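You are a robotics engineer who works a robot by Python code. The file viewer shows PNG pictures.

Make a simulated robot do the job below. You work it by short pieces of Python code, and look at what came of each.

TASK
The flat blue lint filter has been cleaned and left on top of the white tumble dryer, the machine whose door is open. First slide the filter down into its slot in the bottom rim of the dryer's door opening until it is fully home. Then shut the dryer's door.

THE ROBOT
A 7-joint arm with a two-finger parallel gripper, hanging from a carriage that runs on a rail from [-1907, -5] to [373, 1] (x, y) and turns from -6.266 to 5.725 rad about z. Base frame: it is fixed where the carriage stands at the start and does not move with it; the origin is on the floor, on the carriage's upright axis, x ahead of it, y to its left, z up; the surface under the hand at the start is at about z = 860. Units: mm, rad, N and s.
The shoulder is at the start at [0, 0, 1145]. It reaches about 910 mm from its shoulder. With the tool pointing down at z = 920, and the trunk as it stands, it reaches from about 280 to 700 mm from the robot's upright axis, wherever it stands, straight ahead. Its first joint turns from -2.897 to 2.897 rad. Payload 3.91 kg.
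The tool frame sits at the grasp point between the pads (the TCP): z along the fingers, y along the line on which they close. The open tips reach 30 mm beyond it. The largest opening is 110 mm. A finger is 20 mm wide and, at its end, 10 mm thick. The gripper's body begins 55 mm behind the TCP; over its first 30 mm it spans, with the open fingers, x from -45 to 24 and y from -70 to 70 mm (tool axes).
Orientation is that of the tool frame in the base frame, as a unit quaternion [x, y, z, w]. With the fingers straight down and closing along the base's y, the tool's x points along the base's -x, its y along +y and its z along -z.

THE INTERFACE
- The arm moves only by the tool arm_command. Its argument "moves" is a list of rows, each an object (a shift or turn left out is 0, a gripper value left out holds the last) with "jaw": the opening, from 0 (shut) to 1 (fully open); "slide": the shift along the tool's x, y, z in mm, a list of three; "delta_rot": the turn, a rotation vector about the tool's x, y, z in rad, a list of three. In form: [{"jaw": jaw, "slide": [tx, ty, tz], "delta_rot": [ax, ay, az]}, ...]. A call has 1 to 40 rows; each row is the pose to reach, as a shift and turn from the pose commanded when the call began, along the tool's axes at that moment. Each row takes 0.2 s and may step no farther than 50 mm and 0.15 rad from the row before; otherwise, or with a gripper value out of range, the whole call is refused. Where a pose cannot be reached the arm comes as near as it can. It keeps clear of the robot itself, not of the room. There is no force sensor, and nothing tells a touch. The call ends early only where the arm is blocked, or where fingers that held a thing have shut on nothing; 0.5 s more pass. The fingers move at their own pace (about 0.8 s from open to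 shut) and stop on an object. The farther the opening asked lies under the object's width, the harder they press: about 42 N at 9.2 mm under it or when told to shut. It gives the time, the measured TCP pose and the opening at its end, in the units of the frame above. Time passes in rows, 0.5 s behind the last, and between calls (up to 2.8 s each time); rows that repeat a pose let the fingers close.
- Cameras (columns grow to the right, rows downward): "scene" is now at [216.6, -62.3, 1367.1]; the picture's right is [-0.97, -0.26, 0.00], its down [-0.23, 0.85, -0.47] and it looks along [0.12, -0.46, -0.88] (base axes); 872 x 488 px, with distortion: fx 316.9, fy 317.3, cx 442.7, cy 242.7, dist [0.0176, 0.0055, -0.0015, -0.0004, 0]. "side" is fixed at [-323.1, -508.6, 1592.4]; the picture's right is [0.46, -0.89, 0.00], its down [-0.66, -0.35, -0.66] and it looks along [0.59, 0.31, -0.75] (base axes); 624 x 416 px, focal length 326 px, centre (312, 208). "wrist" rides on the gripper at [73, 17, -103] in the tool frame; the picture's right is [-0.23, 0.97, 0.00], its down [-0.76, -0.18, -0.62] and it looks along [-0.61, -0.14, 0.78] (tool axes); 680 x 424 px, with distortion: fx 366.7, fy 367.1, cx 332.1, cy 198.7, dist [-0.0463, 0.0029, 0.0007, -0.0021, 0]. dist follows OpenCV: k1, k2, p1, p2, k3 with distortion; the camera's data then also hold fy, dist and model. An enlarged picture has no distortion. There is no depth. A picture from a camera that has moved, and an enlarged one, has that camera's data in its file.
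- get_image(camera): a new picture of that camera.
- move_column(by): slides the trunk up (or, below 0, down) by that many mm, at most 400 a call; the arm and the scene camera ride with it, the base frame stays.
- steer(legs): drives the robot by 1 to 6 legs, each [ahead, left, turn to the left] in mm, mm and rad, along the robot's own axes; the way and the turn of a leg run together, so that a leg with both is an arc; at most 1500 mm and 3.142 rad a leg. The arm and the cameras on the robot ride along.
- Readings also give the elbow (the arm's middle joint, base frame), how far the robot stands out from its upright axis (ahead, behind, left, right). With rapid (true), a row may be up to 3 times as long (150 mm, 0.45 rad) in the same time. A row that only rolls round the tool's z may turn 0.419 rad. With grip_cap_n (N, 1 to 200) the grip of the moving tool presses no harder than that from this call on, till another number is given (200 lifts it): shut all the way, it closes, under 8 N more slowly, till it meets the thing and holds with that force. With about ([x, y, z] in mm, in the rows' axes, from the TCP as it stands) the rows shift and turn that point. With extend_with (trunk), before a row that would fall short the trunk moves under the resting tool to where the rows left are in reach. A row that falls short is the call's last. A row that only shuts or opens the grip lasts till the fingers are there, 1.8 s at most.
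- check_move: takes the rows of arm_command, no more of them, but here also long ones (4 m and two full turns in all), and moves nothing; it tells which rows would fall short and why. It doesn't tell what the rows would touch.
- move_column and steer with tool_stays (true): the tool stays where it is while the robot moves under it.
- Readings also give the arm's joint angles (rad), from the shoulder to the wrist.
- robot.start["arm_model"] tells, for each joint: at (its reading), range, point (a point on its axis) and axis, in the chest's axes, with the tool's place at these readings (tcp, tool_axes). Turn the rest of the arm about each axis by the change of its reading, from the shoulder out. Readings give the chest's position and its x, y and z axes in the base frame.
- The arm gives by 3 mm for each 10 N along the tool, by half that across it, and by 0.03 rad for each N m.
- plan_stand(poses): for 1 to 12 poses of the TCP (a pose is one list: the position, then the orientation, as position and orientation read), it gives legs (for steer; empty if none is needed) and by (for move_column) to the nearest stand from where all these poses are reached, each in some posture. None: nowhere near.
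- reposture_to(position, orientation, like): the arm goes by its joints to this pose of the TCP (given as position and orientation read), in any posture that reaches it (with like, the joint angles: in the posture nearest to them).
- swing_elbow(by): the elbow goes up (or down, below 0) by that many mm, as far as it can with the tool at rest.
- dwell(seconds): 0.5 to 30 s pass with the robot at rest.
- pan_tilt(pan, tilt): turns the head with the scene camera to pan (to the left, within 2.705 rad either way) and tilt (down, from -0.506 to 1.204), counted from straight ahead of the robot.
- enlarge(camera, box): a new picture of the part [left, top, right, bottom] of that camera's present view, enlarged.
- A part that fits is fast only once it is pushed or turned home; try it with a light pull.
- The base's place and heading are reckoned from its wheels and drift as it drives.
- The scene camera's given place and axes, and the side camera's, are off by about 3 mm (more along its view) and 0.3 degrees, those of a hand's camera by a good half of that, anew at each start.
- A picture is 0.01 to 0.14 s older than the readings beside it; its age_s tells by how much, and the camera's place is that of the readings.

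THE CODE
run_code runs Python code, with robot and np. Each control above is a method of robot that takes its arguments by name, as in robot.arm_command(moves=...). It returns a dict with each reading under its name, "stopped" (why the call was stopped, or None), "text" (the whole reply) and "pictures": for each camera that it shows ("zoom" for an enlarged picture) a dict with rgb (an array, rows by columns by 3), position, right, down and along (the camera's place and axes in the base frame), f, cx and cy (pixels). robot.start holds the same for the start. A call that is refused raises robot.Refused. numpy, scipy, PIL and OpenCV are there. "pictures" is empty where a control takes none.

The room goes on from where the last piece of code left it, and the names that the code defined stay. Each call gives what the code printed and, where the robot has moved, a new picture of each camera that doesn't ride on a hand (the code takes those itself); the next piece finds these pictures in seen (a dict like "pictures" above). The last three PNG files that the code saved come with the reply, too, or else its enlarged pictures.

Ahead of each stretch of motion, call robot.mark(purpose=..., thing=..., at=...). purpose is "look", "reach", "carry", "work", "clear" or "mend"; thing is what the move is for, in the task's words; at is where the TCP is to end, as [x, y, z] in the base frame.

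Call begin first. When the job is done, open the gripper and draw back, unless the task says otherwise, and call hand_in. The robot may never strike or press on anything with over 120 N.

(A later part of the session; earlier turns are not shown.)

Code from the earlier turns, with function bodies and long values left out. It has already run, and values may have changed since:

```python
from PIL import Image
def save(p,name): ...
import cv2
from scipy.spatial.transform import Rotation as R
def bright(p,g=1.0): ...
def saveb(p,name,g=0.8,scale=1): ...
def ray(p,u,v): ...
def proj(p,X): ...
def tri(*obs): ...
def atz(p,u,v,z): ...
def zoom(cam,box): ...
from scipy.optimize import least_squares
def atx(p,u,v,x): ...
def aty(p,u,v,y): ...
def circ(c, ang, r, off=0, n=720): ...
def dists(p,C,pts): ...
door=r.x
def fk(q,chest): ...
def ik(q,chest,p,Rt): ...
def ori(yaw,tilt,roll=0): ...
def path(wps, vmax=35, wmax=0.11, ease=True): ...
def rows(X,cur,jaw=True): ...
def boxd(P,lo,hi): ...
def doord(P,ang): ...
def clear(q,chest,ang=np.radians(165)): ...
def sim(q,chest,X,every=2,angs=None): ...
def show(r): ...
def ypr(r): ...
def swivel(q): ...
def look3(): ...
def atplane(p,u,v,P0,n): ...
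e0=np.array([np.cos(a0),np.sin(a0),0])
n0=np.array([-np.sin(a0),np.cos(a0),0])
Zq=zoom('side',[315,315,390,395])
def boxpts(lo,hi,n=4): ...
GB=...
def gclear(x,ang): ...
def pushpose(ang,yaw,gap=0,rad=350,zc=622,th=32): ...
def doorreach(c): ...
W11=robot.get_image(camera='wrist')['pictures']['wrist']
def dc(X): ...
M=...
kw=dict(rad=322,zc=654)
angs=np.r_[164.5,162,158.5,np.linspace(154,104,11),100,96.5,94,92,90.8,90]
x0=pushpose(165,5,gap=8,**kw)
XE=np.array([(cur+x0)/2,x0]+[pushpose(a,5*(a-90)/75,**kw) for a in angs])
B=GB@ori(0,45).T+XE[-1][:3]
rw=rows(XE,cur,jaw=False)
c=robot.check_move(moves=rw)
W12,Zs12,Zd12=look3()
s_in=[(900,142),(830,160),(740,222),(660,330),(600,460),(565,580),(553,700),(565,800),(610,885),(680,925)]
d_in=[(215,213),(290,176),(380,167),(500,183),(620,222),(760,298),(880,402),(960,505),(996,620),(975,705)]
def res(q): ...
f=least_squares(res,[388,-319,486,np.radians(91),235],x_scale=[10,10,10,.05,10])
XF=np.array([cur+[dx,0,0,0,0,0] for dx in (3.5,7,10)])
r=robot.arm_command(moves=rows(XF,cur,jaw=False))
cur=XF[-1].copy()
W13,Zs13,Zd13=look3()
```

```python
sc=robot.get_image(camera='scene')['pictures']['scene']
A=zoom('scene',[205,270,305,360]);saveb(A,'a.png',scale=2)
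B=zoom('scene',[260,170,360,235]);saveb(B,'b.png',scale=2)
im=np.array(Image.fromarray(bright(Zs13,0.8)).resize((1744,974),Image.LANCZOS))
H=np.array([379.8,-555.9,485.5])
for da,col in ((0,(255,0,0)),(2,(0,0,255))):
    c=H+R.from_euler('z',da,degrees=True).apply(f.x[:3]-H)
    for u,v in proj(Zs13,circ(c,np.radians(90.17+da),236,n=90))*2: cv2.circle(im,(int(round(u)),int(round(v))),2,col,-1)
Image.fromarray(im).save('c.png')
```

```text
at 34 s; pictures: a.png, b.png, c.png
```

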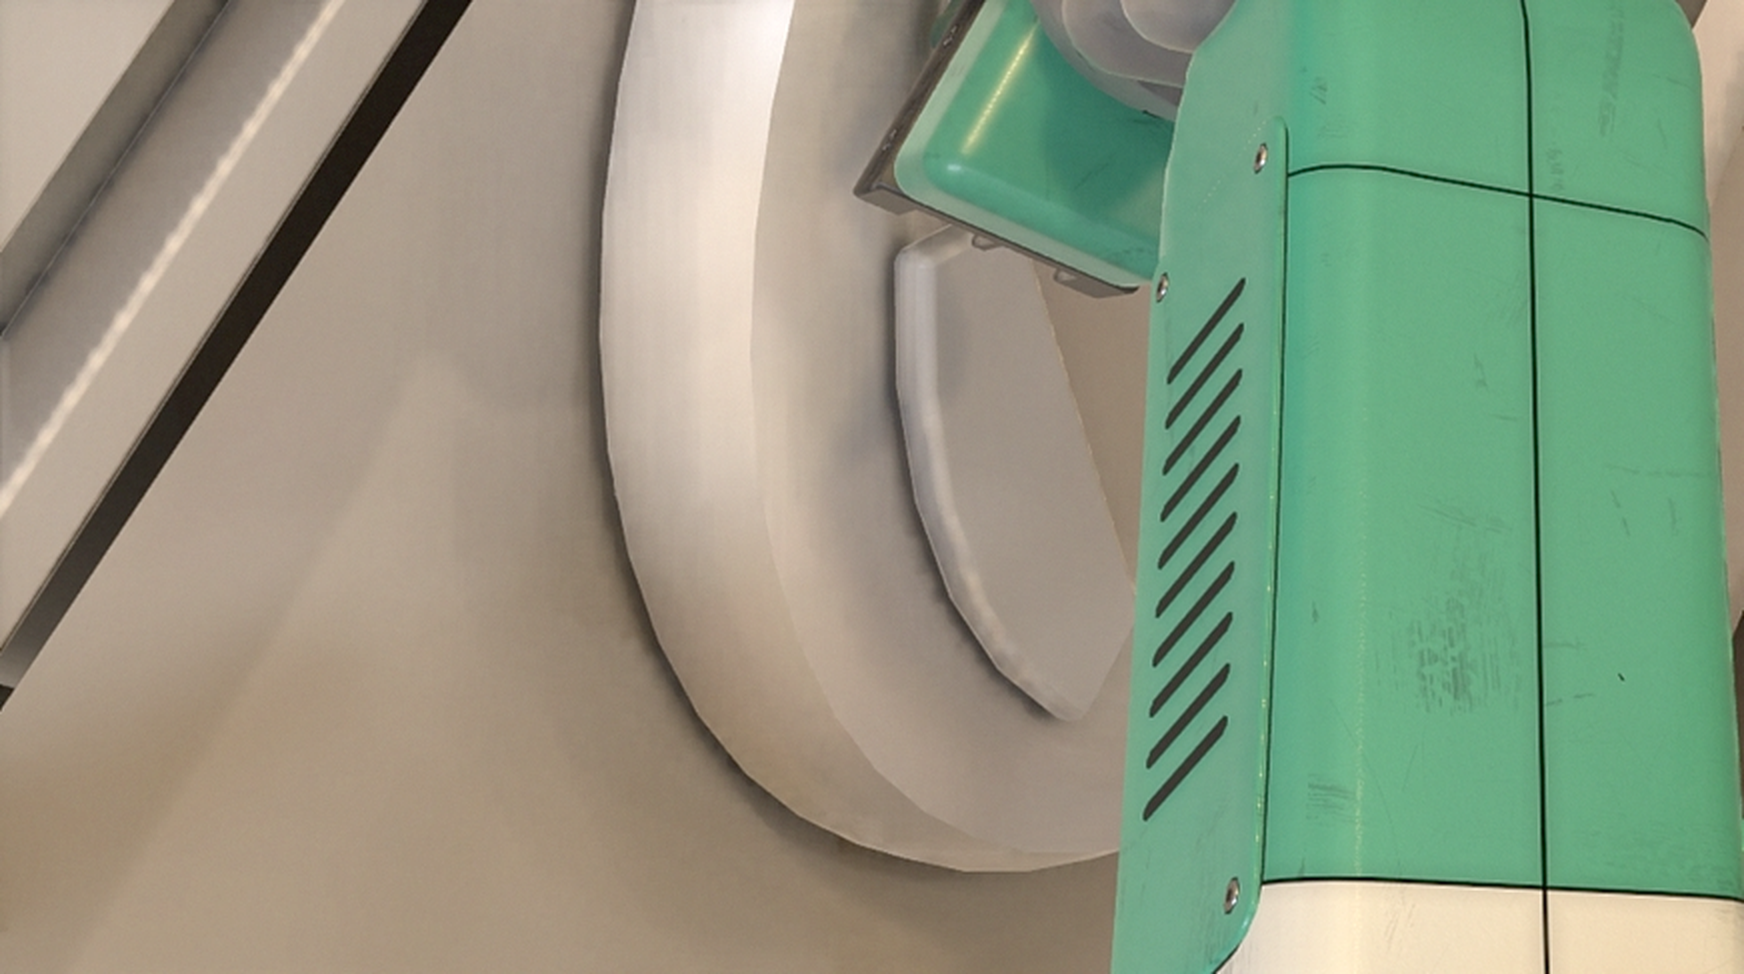

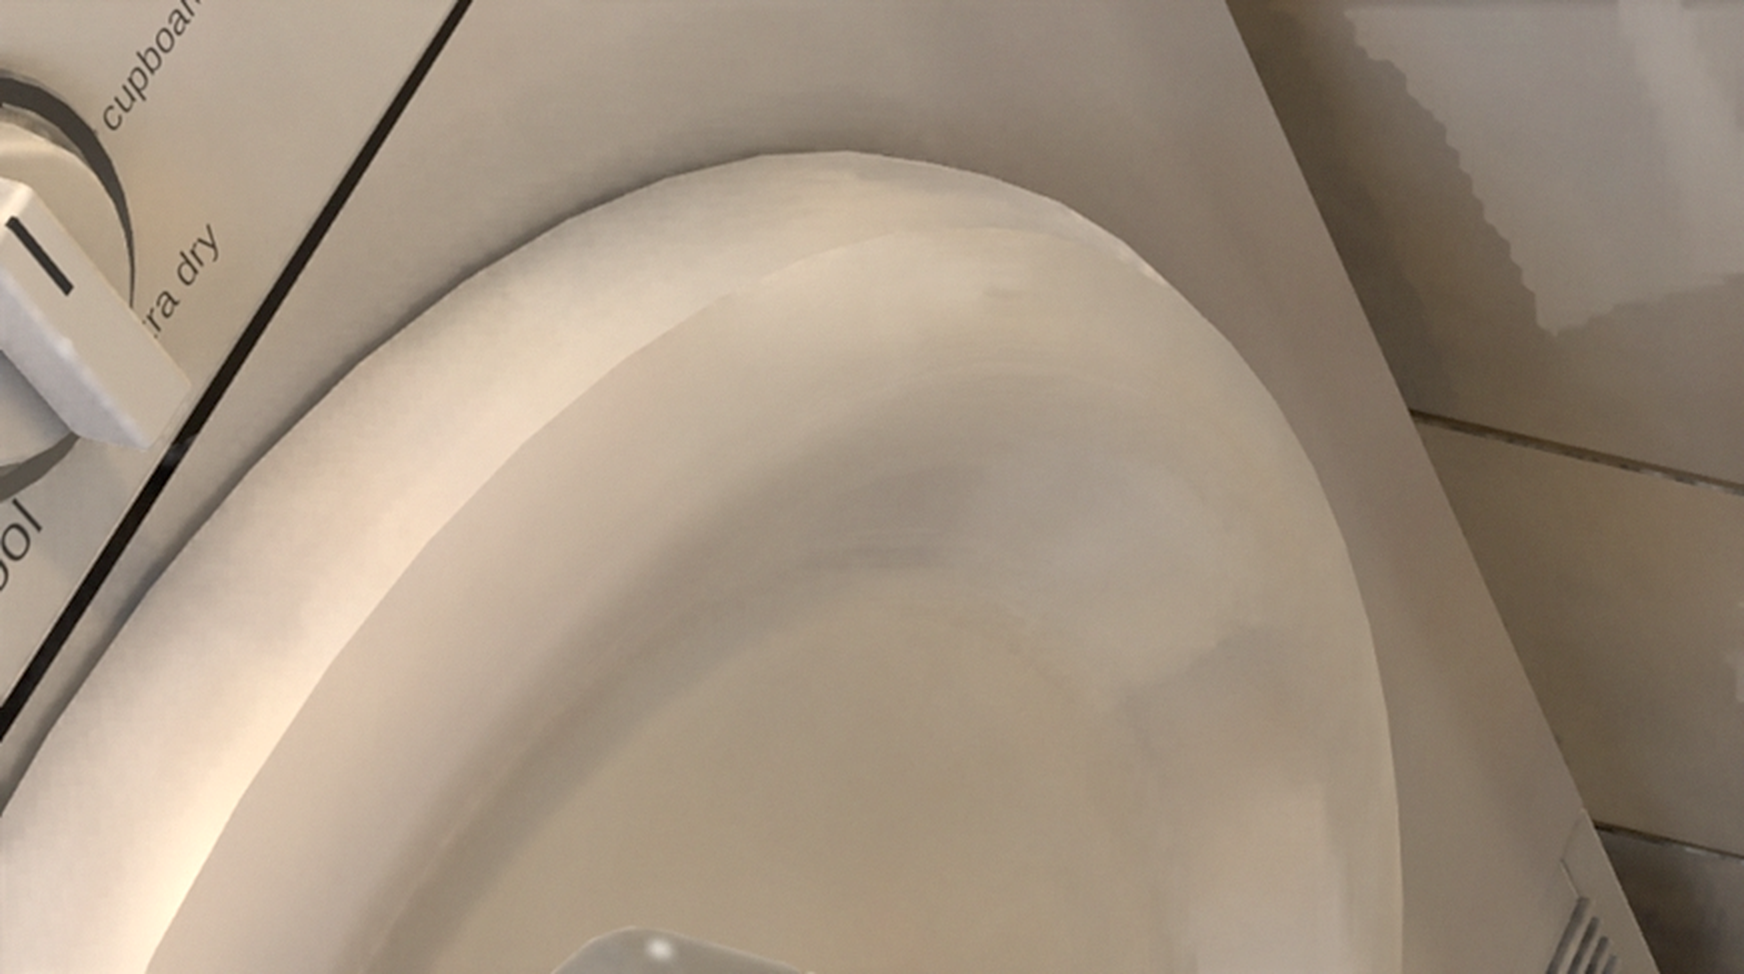

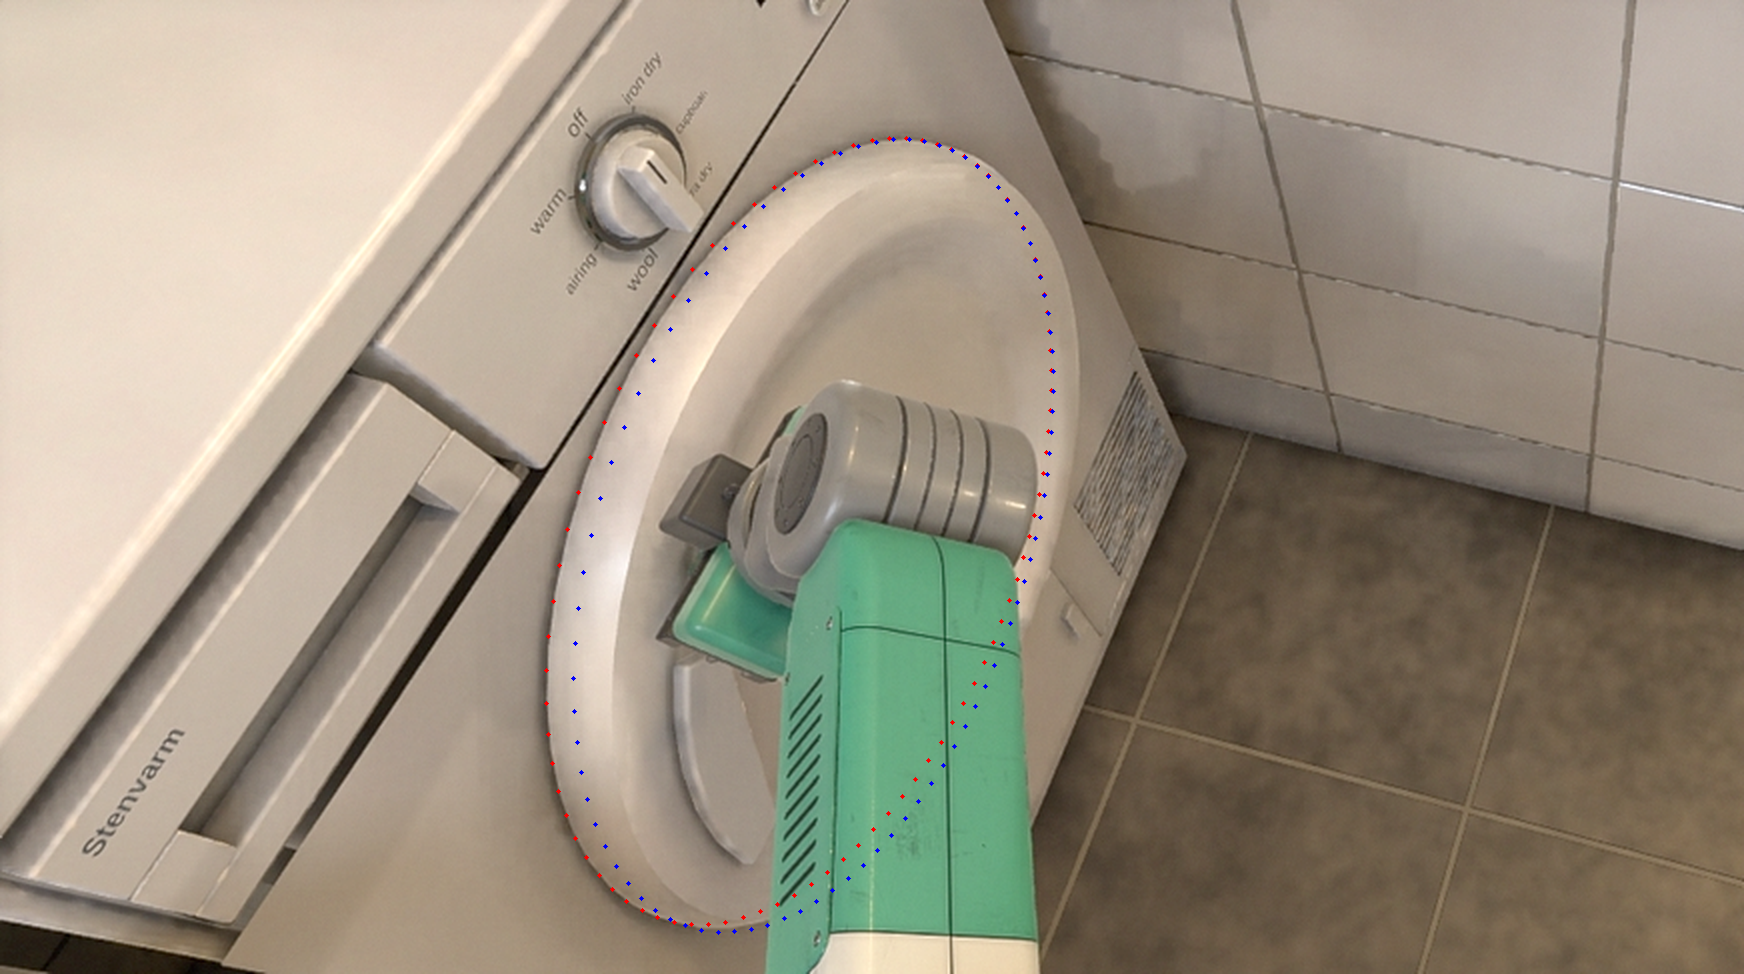

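```python
b=cur.copy()
XG=np.array([b+[dx,0,dz,0,0,j] for dx,dz,j in [(-10,0,0),(-30,4,15),(-60,14,50),(-92,26,85),(-118,36,110),(-130,40,110)]])
rw=rows(XG,cur);c=robot.check_move(moves=rw);print(c['text'])
robot.mark(purpose='clear',thing="dryer's door",at=[float(a) for a in XG[-1][:3]])
r=robot.arm_command(moves=rw);show(r);cur=XG[-1].copy()
W14,Zs14,Zd14=look3()
im=np.array(Image.fromarray(bright(Zs14,0.8)).resize((1744,974),Image.LANCZOS))
for u,v in proj(Zs14,circ(f.x[:3],np.radians(90.17),236,n=90))*2: cv2.circle(im,(int(round(u)),int(round(v))),2,(255,0,0),-1)
Image.fromarray(im).save('b.png')
```

```text
every row is in reach
{'stopped': None, 'time': 35.7, 'position': [205.3, -225.4, 708.6], 'orientation': [0.003, 0.923, 0.002, 0.384], 'opening': 109.6, 'joint angles': [-0.497, 0.977, 1.744, 1.812, -0.178, -1.428, -1.426], 'elbow': [-37.5, 105.8, 875.5], 'chest position': [-311.6, -1.4, 1081.3], 'robot x, y, heading': [-316.2, -1.2, -0.003], 'trunk travel left (down, up)': [-3.0, 577.0]}
at 36 s; pictures: scene, side, a.png, c.png, b.png
```

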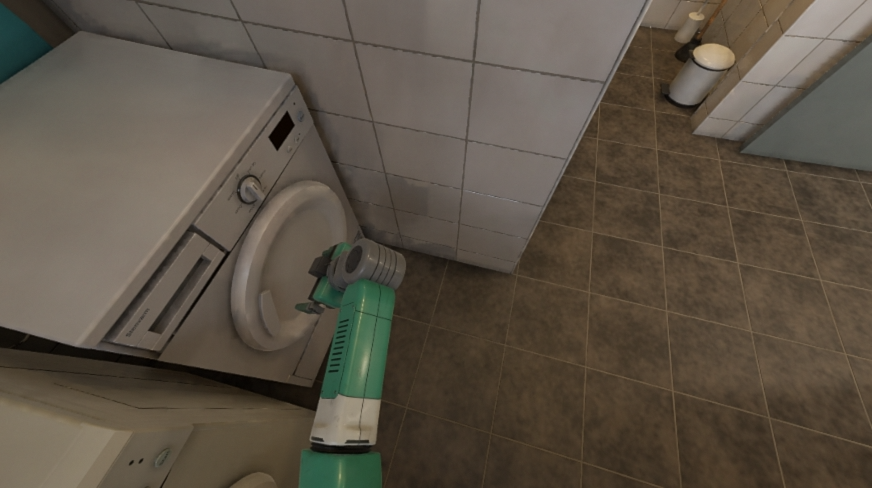

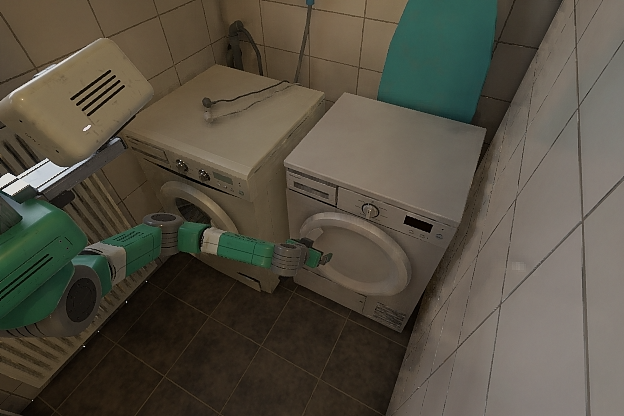

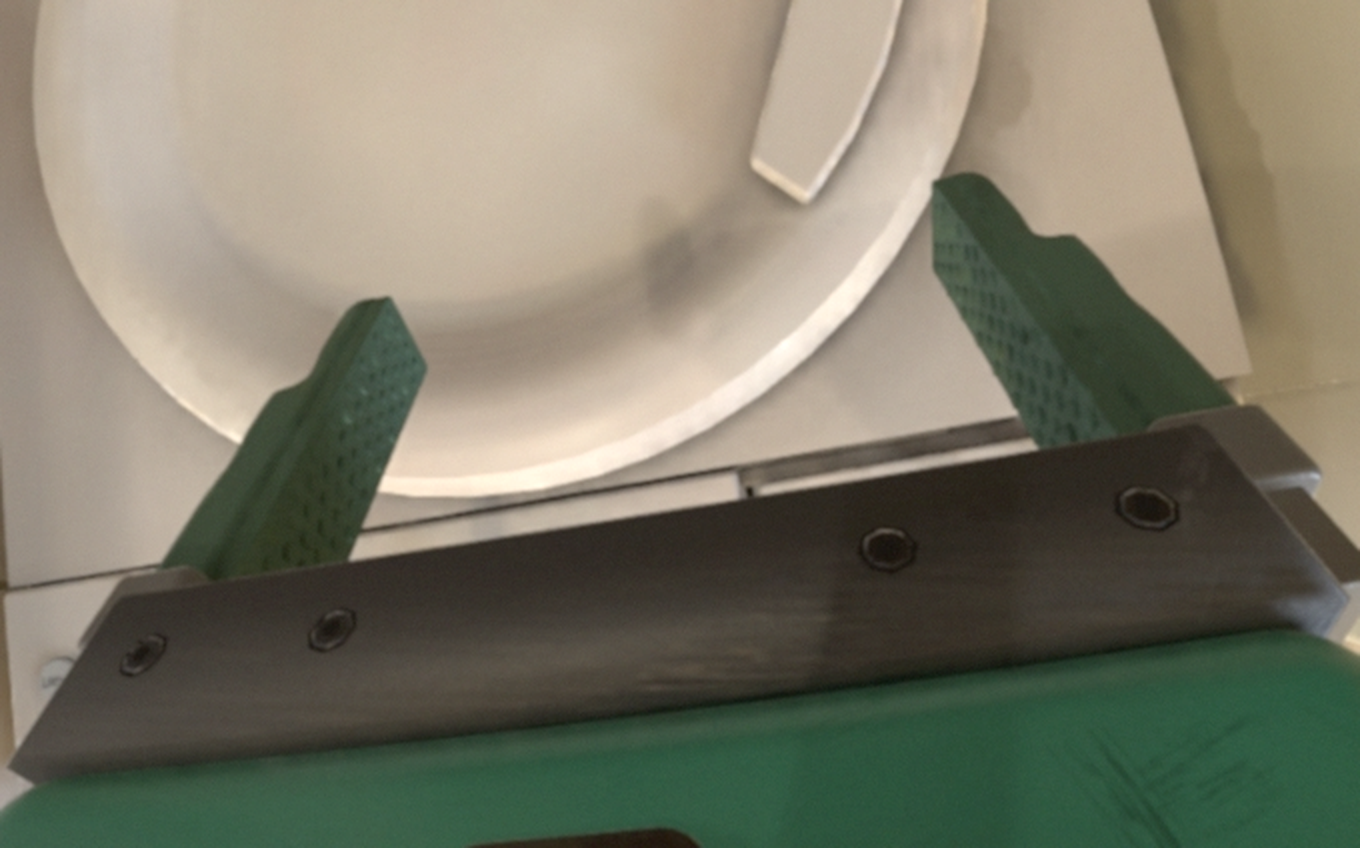

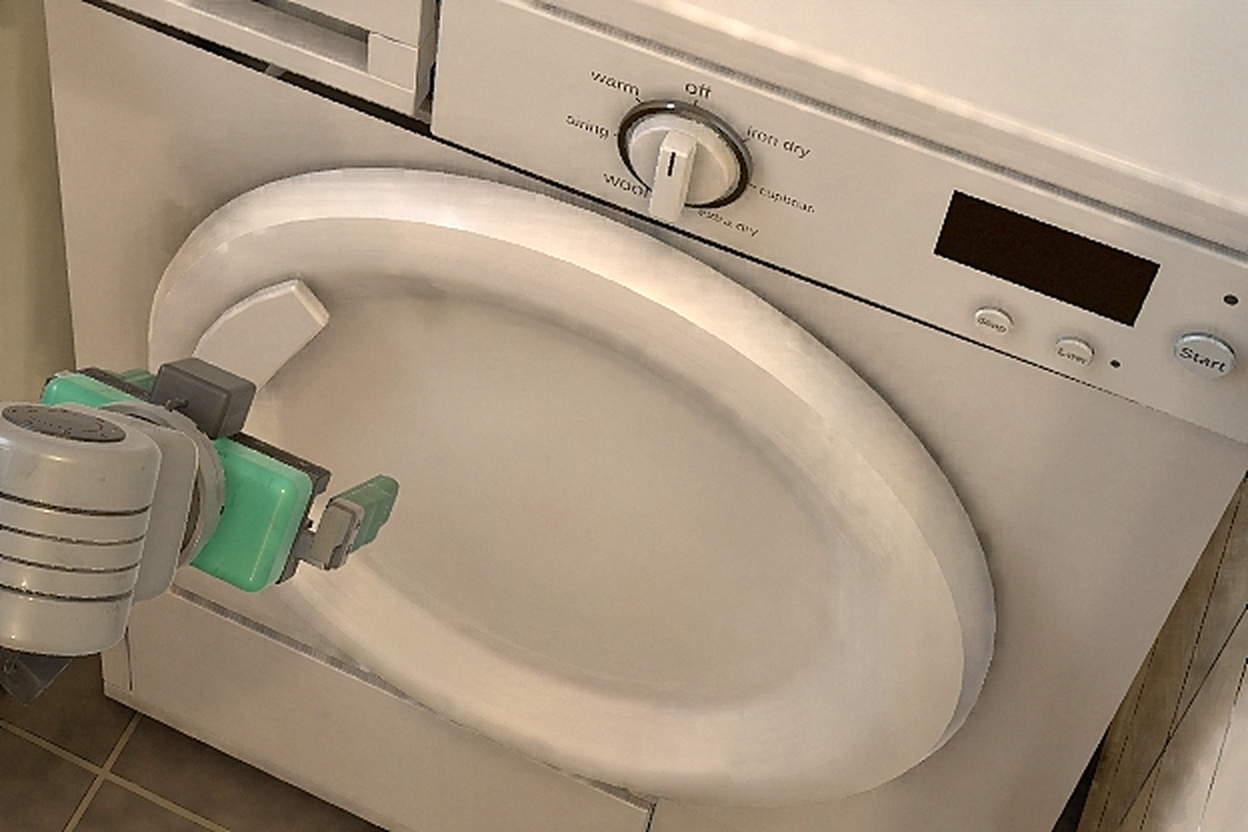

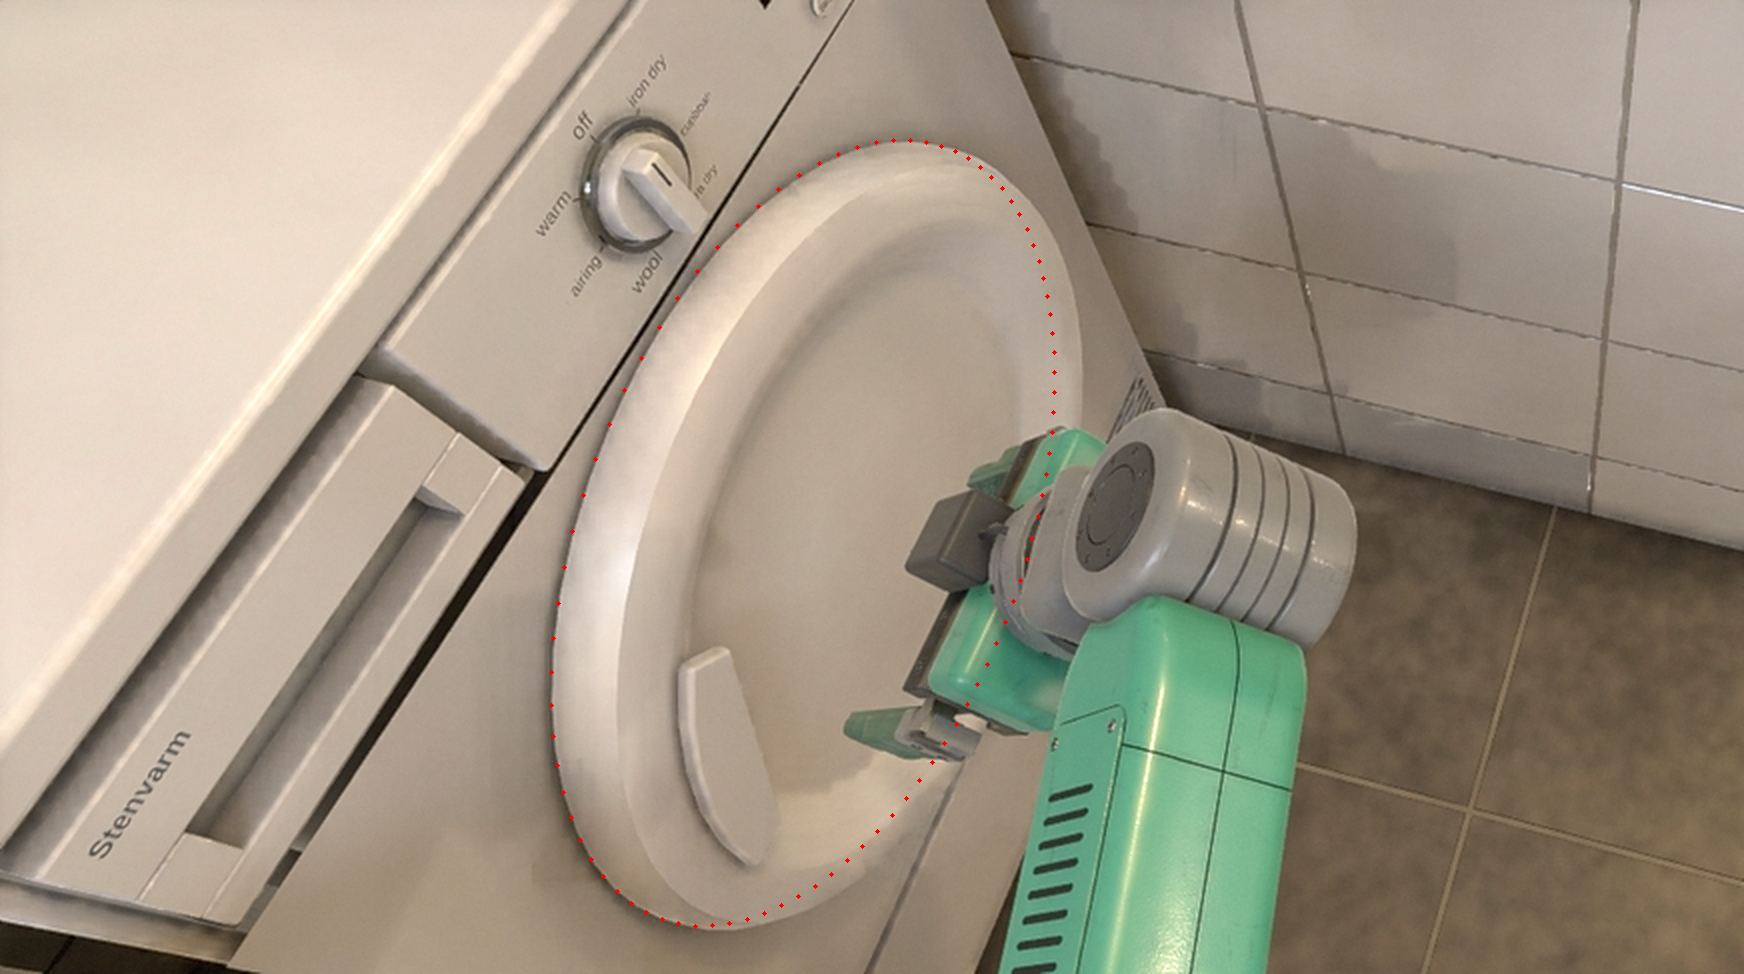

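Request:
hand_in()

```text
Handed in.
```

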